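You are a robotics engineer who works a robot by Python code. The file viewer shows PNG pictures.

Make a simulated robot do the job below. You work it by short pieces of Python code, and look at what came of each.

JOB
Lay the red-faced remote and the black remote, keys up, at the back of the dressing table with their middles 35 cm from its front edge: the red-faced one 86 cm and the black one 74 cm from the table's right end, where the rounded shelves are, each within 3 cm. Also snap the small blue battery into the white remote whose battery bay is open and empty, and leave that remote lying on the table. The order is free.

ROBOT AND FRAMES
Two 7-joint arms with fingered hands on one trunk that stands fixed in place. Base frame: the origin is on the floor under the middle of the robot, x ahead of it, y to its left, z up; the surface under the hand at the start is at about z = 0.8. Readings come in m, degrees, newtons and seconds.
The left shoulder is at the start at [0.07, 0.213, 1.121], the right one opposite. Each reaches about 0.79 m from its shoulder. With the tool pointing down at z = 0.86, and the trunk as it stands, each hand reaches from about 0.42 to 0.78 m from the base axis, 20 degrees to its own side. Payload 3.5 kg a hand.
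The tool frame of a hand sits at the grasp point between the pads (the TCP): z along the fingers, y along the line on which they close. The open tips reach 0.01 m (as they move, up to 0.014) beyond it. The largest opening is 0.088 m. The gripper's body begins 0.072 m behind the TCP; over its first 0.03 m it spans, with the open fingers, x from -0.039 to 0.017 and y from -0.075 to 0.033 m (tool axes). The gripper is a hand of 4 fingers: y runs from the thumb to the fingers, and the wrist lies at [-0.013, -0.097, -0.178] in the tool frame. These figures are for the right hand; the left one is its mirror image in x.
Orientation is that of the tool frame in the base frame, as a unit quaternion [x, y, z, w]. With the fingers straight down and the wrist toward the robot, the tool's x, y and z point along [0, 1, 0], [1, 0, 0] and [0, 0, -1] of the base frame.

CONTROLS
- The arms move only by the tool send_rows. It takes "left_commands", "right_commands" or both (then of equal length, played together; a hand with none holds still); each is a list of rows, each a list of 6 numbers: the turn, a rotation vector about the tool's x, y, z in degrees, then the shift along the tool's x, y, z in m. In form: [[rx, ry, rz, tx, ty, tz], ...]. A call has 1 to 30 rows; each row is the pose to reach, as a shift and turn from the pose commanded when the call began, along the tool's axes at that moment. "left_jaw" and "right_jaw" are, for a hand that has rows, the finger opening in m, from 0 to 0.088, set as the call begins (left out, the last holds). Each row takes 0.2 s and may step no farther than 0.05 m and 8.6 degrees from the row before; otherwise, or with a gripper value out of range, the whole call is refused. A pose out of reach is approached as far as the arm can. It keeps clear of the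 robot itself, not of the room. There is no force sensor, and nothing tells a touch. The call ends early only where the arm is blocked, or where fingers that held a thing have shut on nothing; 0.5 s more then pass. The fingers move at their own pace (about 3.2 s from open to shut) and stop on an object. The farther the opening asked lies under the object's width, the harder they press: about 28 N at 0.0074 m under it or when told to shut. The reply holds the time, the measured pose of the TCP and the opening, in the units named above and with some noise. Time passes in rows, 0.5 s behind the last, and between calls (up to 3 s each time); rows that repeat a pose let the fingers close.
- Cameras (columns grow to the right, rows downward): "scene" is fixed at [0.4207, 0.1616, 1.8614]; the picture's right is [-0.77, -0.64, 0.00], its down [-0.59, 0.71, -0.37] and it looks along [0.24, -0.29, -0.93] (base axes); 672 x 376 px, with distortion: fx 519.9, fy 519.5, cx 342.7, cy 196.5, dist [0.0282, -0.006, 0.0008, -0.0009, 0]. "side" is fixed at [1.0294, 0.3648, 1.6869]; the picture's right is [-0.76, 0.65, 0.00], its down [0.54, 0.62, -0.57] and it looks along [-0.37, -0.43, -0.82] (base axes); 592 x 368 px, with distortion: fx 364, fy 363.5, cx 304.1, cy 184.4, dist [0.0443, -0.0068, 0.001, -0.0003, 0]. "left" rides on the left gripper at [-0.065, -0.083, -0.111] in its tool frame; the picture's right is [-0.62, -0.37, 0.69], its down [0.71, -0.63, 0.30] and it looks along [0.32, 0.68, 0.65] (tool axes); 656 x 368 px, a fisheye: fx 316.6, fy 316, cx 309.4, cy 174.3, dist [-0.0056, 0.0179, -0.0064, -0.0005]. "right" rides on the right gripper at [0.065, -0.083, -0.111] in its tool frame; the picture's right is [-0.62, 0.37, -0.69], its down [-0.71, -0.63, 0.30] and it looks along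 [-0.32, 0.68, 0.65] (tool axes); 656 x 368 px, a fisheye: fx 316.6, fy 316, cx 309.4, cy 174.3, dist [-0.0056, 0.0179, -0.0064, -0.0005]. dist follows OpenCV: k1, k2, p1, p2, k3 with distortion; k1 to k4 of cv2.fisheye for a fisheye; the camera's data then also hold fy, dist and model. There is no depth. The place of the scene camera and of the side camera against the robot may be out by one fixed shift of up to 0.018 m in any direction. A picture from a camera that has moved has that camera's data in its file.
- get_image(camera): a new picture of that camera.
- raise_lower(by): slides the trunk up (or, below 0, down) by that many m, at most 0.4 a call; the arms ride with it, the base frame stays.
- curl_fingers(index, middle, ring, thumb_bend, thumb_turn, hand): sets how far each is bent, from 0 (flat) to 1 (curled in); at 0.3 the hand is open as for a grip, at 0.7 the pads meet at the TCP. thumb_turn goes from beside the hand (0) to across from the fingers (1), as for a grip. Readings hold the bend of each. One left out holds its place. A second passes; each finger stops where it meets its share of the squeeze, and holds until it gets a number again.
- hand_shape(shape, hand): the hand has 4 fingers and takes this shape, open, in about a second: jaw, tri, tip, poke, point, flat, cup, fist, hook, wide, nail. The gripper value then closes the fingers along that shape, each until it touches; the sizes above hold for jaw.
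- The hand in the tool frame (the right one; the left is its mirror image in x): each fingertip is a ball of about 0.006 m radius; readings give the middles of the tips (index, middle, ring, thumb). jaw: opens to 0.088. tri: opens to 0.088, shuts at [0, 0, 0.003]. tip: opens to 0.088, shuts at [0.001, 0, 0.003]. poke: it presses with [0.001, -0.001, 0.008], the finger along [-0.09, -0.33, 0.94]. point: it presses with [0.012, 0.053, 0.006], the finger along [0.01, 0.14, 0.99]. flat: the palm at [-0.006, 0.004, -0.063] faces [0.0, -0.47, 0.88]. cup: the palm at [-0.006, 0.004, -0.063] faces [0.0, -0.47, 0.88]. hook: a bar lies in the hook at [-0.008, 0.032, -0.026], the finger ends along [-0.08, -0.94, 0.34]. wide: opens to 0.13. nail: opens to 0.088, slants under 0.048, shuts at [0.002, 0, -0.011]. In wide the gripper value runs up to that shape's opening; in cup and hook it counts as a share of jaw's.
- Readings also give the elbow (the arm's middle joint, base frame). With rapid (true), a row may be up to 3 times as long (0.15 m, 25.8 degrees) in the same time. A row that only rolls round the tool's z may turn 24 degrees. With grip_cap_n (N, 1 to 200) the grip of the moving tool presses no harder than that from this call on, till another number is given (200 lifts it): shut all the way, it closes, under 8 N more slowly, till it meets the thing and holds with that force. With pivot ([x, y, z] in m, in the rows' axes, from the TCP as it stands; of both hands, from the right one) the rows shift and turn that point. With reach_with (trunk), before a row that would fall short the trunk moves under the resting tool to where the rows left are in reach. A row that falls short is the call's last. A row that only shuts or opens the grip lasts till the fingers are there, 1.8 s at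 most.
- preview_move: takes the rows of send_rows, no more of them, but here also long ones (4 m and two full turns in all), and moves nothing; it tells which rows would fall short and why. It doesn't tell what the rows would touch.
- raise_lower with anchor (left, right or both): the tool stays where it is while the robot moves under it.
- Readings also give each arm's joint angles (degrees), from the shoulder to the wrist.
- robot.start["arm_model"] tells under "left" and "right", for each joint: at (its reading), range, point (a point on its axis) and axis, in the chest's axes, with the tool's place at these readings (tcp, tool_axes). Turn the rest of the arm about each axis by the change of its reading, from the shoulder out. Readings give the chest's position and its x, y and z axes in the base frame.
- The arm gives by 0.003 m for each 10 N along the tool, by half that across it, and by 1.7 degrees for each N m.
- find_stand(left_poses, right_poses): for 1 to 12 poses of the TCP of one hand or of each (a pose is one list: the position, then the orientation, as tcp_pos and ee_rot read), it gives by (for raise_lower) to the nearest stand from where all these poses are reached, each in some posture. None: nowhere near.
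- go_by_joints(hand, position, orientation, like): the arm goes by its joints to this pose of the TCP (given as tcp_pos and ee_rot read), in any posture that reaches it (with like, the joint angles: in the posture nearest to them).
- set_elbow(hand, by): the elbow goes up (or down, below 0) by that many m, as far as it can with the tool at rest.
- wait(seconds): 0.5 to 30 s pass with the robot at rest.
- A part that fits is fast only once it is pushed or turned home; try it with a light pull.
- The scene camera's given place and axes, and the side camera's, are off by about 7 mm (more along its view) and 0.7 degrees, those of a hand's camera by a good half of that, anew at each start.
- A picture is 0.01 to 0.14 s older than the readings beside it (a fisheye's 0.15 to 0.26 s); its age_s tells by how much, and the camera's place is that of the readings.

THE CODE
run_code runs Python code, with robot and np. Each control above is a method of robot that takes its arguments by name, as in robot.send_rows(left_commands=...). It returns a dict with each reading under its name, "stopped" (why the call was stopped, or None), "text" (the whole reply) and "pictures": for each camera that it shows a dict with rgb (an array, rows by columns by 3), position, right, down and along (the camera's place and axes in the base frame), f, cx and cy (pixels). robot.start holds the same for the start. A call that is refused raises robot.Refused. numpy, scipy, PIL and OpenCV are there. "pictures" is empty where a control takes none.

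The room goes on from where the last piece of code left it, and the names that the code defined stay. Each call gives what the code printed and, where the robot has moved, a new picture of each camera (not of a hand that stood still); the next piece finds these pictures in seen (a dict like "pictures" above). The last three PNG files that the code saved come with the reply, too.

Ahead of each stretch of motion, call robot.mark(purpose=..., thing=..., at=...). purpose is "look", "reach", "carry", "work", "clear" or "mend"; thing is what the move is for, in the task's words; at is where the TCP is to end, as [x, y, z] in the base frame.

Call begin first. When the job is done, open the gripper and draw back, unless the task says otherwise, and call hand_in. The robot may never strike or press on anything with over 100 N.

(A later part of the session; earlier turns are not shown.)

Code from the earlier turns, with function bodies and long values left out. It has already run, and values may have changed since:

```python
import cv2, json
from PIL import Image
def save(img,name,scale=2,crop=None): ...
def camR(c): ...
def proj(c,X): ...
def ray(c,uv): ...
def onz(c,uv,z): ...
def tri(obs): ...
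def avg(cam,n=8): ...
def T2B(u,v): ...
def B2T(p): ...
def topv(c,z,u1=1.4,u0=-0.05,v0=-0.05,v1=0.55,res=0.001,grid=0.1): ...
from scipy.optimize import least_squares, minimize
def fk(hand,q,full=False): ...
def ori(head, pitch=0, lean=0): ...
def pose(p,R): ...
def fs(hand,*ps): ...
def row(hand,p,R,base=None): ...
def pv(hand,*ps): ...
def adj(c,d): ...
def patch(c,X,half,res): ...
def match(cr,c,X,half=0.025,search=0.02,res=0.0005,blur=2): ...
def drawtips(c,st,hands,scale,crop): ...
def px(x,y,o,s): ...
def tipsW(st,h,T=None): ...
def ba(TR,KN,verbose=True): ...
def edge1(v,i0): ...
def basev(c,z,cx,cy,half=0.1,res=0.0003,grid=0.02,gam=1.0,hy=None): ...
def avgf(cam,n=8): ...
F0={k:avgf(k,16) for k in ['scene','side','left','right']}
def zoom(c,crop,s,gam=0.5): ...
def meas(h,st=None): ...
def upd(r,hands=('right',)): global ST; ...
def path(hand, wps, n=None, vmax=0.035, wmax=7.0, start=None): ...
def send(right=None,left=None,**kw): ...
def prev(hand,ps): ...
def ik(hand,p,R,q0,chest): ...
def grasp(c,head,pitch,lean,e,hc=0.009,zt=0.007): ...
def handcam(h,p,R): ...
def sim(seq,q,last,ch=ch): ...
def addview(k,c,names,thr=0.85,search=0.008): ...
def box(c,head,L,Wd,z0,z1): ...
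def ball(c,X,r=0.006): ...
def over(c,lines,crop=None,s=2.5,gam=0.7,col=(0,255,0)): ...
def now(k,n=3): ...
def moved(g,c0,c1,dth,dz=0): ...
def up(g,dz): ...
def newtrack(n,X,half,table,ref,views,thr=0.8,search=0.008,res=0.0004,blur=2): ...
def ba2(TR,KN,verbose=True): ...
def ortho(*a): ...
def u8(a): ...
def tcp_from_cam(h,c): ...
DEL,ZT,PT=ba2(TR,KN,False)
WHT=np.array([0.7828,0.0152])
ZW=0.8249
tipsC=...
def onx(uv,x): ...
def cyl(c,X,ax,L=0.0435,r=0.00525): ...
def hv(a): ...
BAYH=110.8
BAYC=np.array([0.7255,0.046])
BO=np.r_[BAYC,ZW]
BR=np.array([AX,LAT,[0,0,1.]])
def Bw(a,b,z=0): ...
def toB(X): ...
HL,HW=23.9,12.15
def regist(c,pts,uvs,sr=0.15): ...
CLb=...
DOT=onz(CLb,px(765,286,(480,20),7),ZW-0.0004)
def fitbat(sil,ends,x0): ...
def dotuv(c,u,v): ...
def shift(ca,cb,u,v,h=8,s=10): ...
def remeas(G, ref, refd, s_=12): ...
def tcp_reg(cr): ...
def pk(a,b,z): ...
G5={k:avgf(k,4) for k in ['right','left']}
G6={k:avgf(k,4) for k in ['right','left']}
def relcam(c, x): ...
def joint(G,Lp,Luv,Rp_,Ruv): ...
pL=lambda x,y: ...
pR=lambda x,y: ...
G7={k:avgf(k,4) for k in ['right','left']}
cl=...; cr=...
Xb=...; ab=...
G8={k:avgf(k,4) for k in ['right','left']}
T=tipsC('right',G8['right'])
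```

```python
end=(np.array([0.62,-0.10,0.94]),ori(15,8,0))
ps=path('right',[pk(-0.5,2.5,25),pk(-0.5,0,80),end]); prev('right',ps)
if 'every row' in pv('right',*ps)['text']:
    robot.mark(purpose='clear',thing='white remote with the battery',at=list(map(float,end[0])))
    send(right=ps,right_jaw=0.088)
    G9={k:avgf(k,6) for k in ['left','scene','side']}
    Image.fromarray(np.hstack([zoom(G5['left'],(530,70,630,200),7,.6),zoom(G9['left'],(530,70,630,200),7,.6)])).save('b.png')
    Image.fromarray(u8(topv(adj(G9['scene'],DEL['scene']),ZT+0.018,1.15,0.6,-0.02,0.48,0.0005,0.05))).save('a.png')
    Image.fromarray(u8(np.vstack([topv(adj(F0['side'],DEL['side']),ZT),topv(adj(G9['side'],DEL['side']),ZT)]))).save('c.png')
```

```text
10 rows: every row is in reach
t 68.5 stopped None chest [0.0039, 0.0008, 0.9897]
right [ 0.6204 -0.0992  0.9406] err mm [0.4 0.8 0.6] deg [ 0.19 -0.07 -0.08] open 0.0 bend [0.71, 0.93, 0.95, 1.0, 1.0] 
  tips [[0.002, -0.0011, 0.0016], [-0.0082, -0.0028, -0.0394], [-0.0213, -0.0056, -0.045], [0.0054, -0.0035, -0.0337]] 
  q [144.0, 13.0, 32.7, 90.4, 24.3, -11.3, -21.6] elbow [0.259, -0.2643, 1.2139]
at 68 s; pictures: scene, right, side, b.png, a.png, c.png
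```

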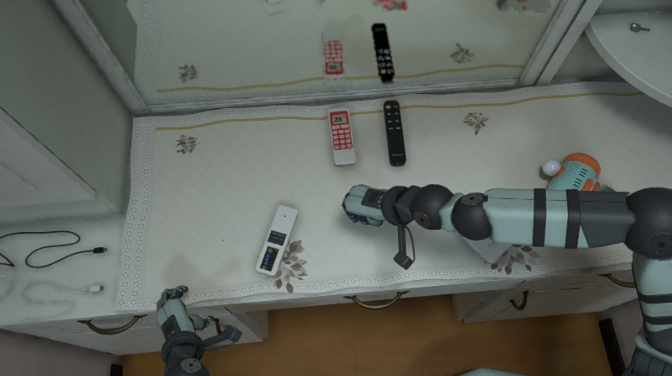

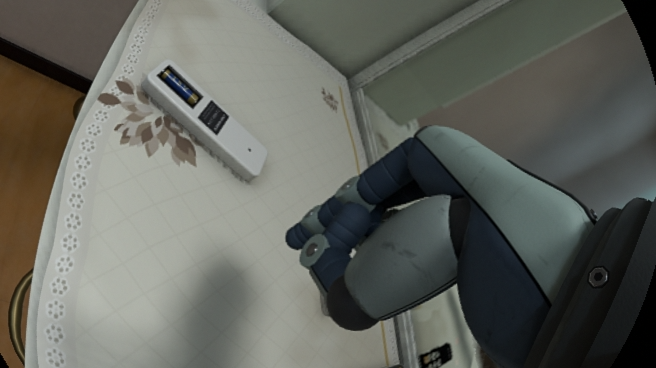

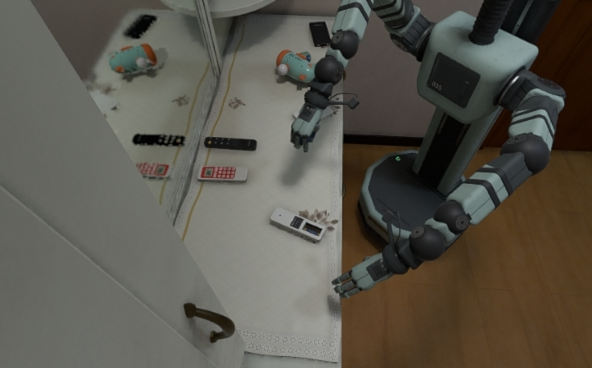

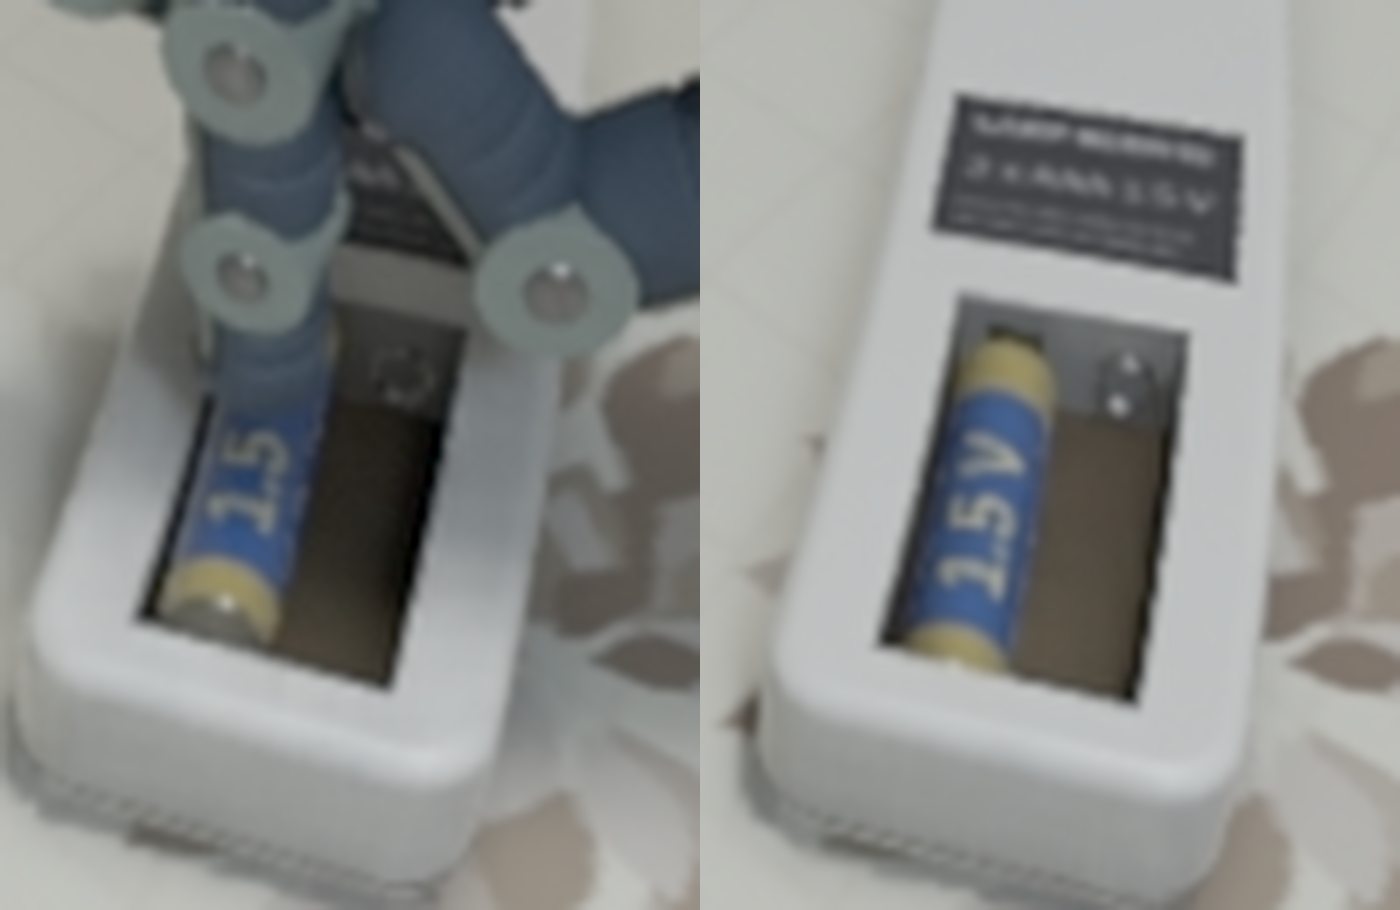

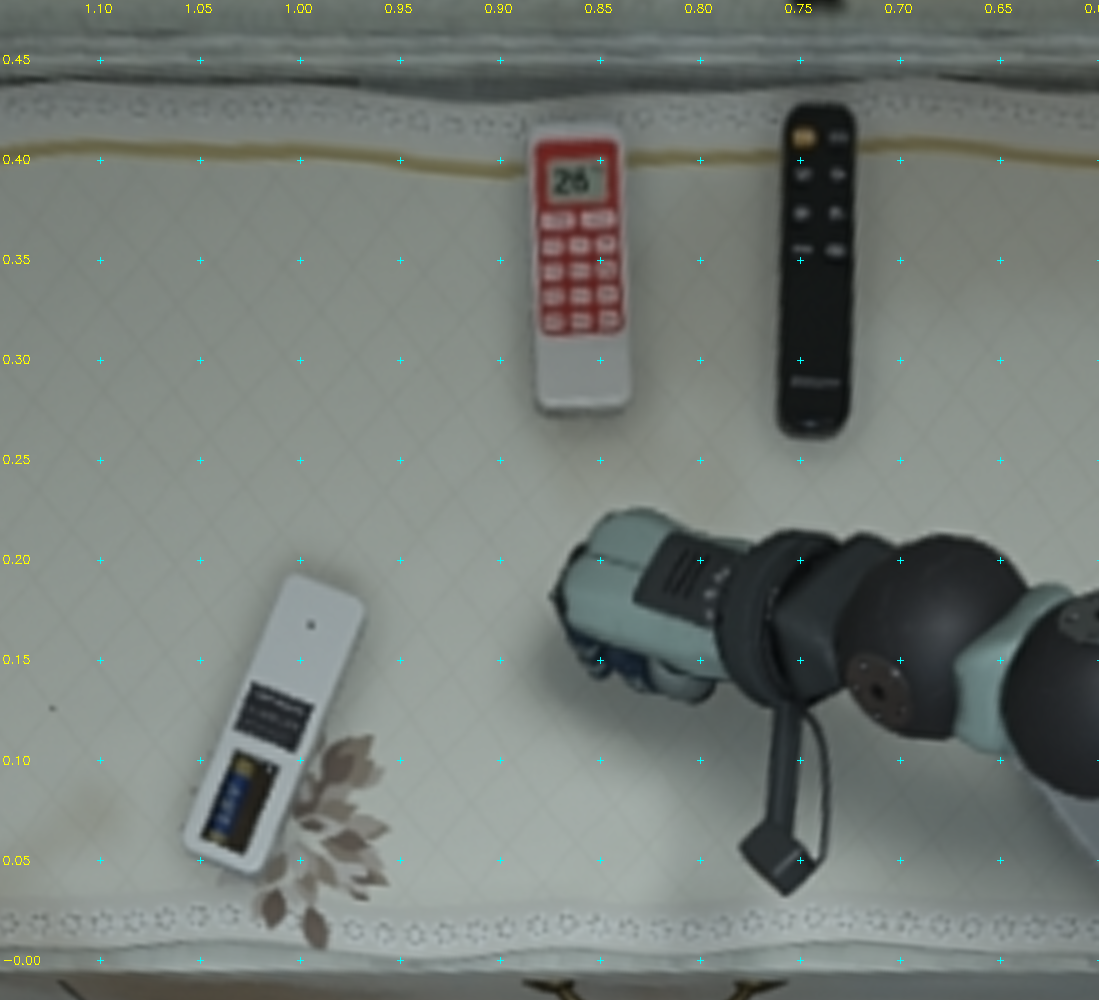

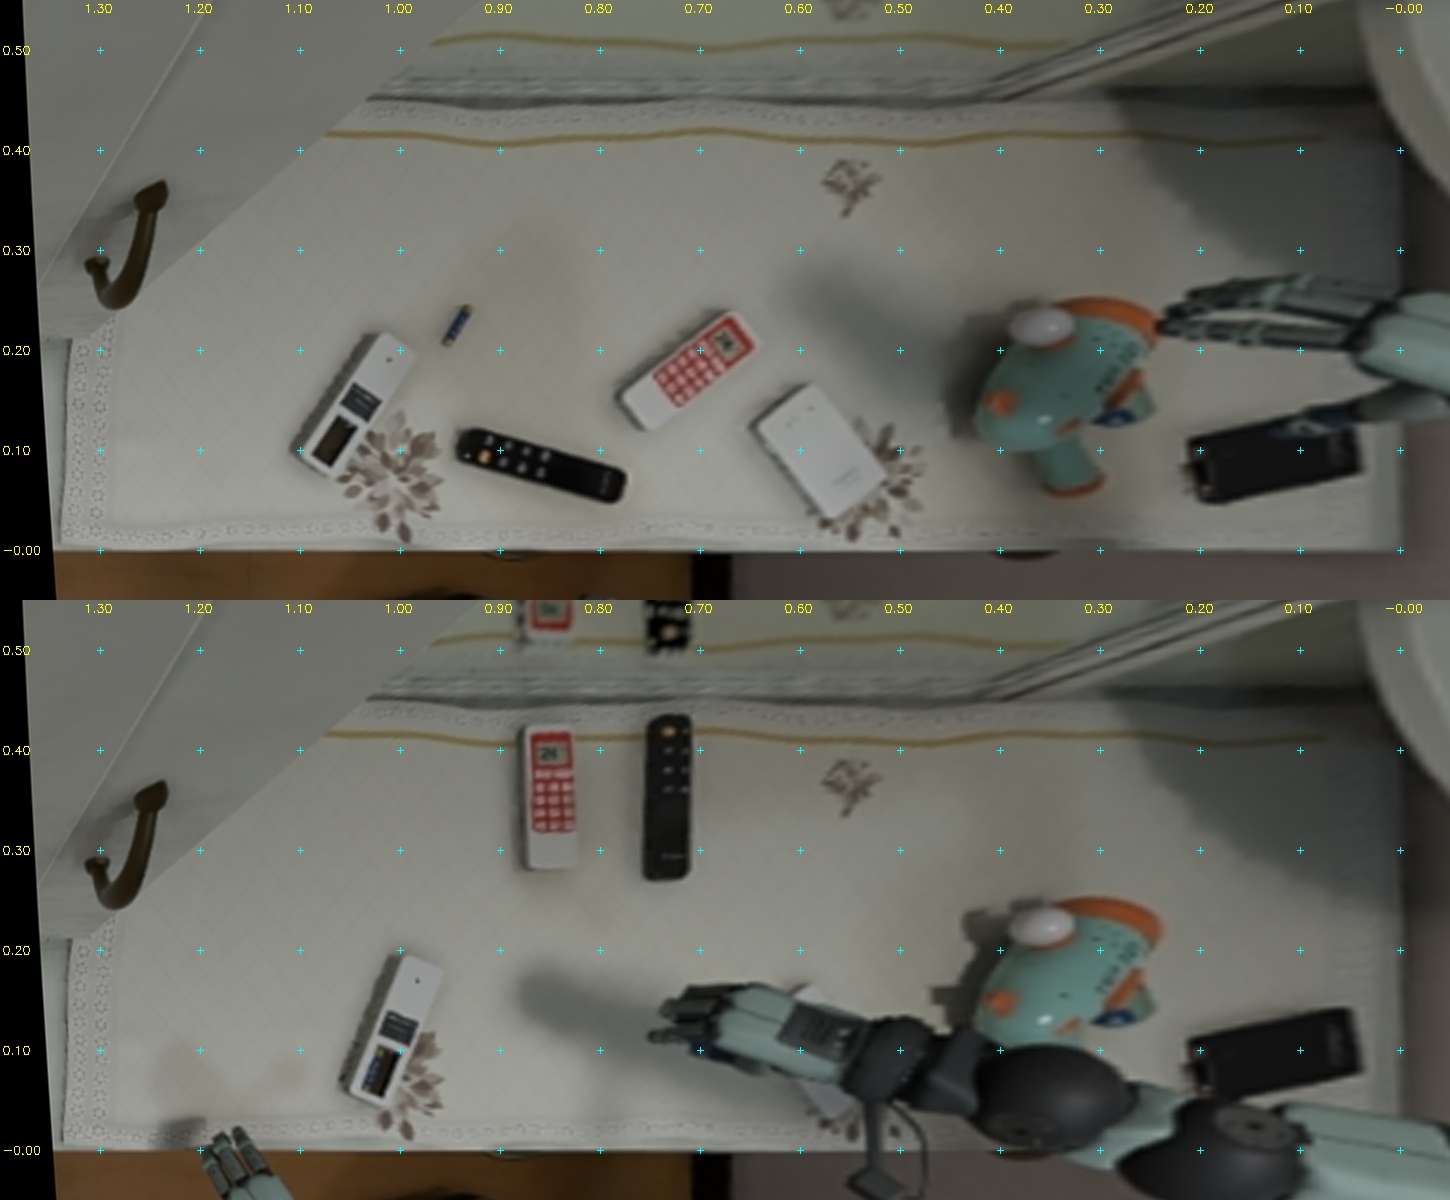

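```python
r=robot.hand_shape(shape='jaw',hand='right'); upd(r)
GA={k:avgf(k,4) for k in ['left','scene']}
print('battery shift px',shift(G9['left'],GA['left'],571,140,8,4))
c=dict(CLb); K=onz(c,[px(x-700,y,(530,70),7) for x,y in [(958,293),(1190,333),(1140,708),(875,645)]],ZW); a_=(K[2]+K[3]-K[0]-K[1]); a_/=np.linalg.norm(a_)
Wc=K.mean(0)-0.0427*a_; print('white remote moved',np.linalg.norm(Wc[:2]-WHT),'turned',np.degrees(np.arctan2(a_[1],a_[0]))-101.5)
```

```text
t 69.4 stopped None chest [0.0038, 0.0007, 0.9897]
right [ 0.6203 -0.0991  0.9406] err mm [0.3 0.9 0.6] deg [ 0.19 -0.07 -0.08] open 0.0797 bend [0.31, 0.34, 0.36, 0.35, 0.97] 
  tips [[0.0039, 0.0474, 0.003], [-0.0096, 0.0472, 0.004], [-0.0234, 0.0425, 0.0025], [0.0018, -0.0475, 0.0023]] 
  q [144.0, 13.0, 32.7, 90.4, 24.3, -11.3, -21.6] elbow [0.259, -0.2643, 1.2139]
battery shift px [0.25 0.  ]
white remote moved 0.04531263580610742 turned 11.688483101359196
at 70 s; pictures: scene, right, side
```

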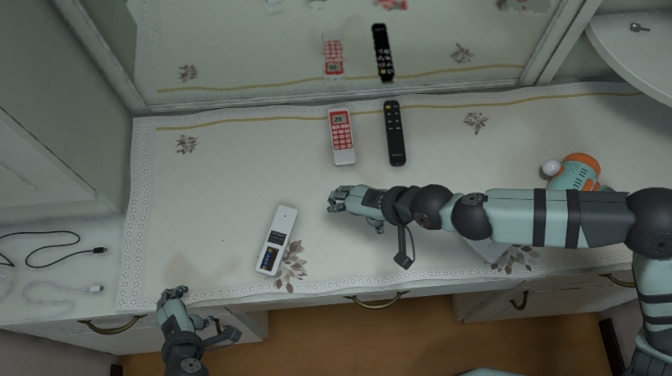

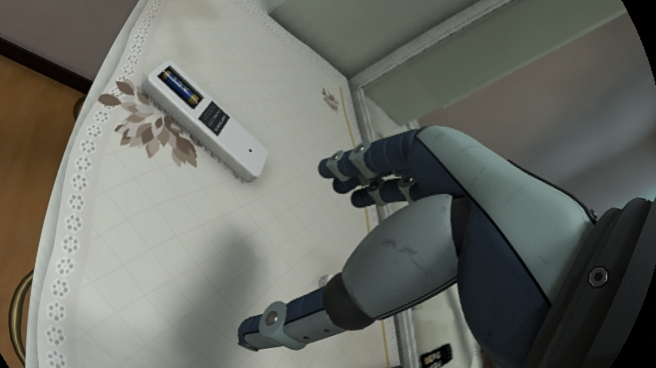

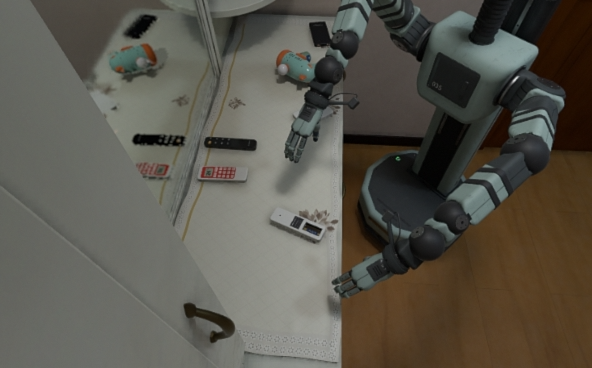

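Request:
hand_in()

```text
Handed in.
```

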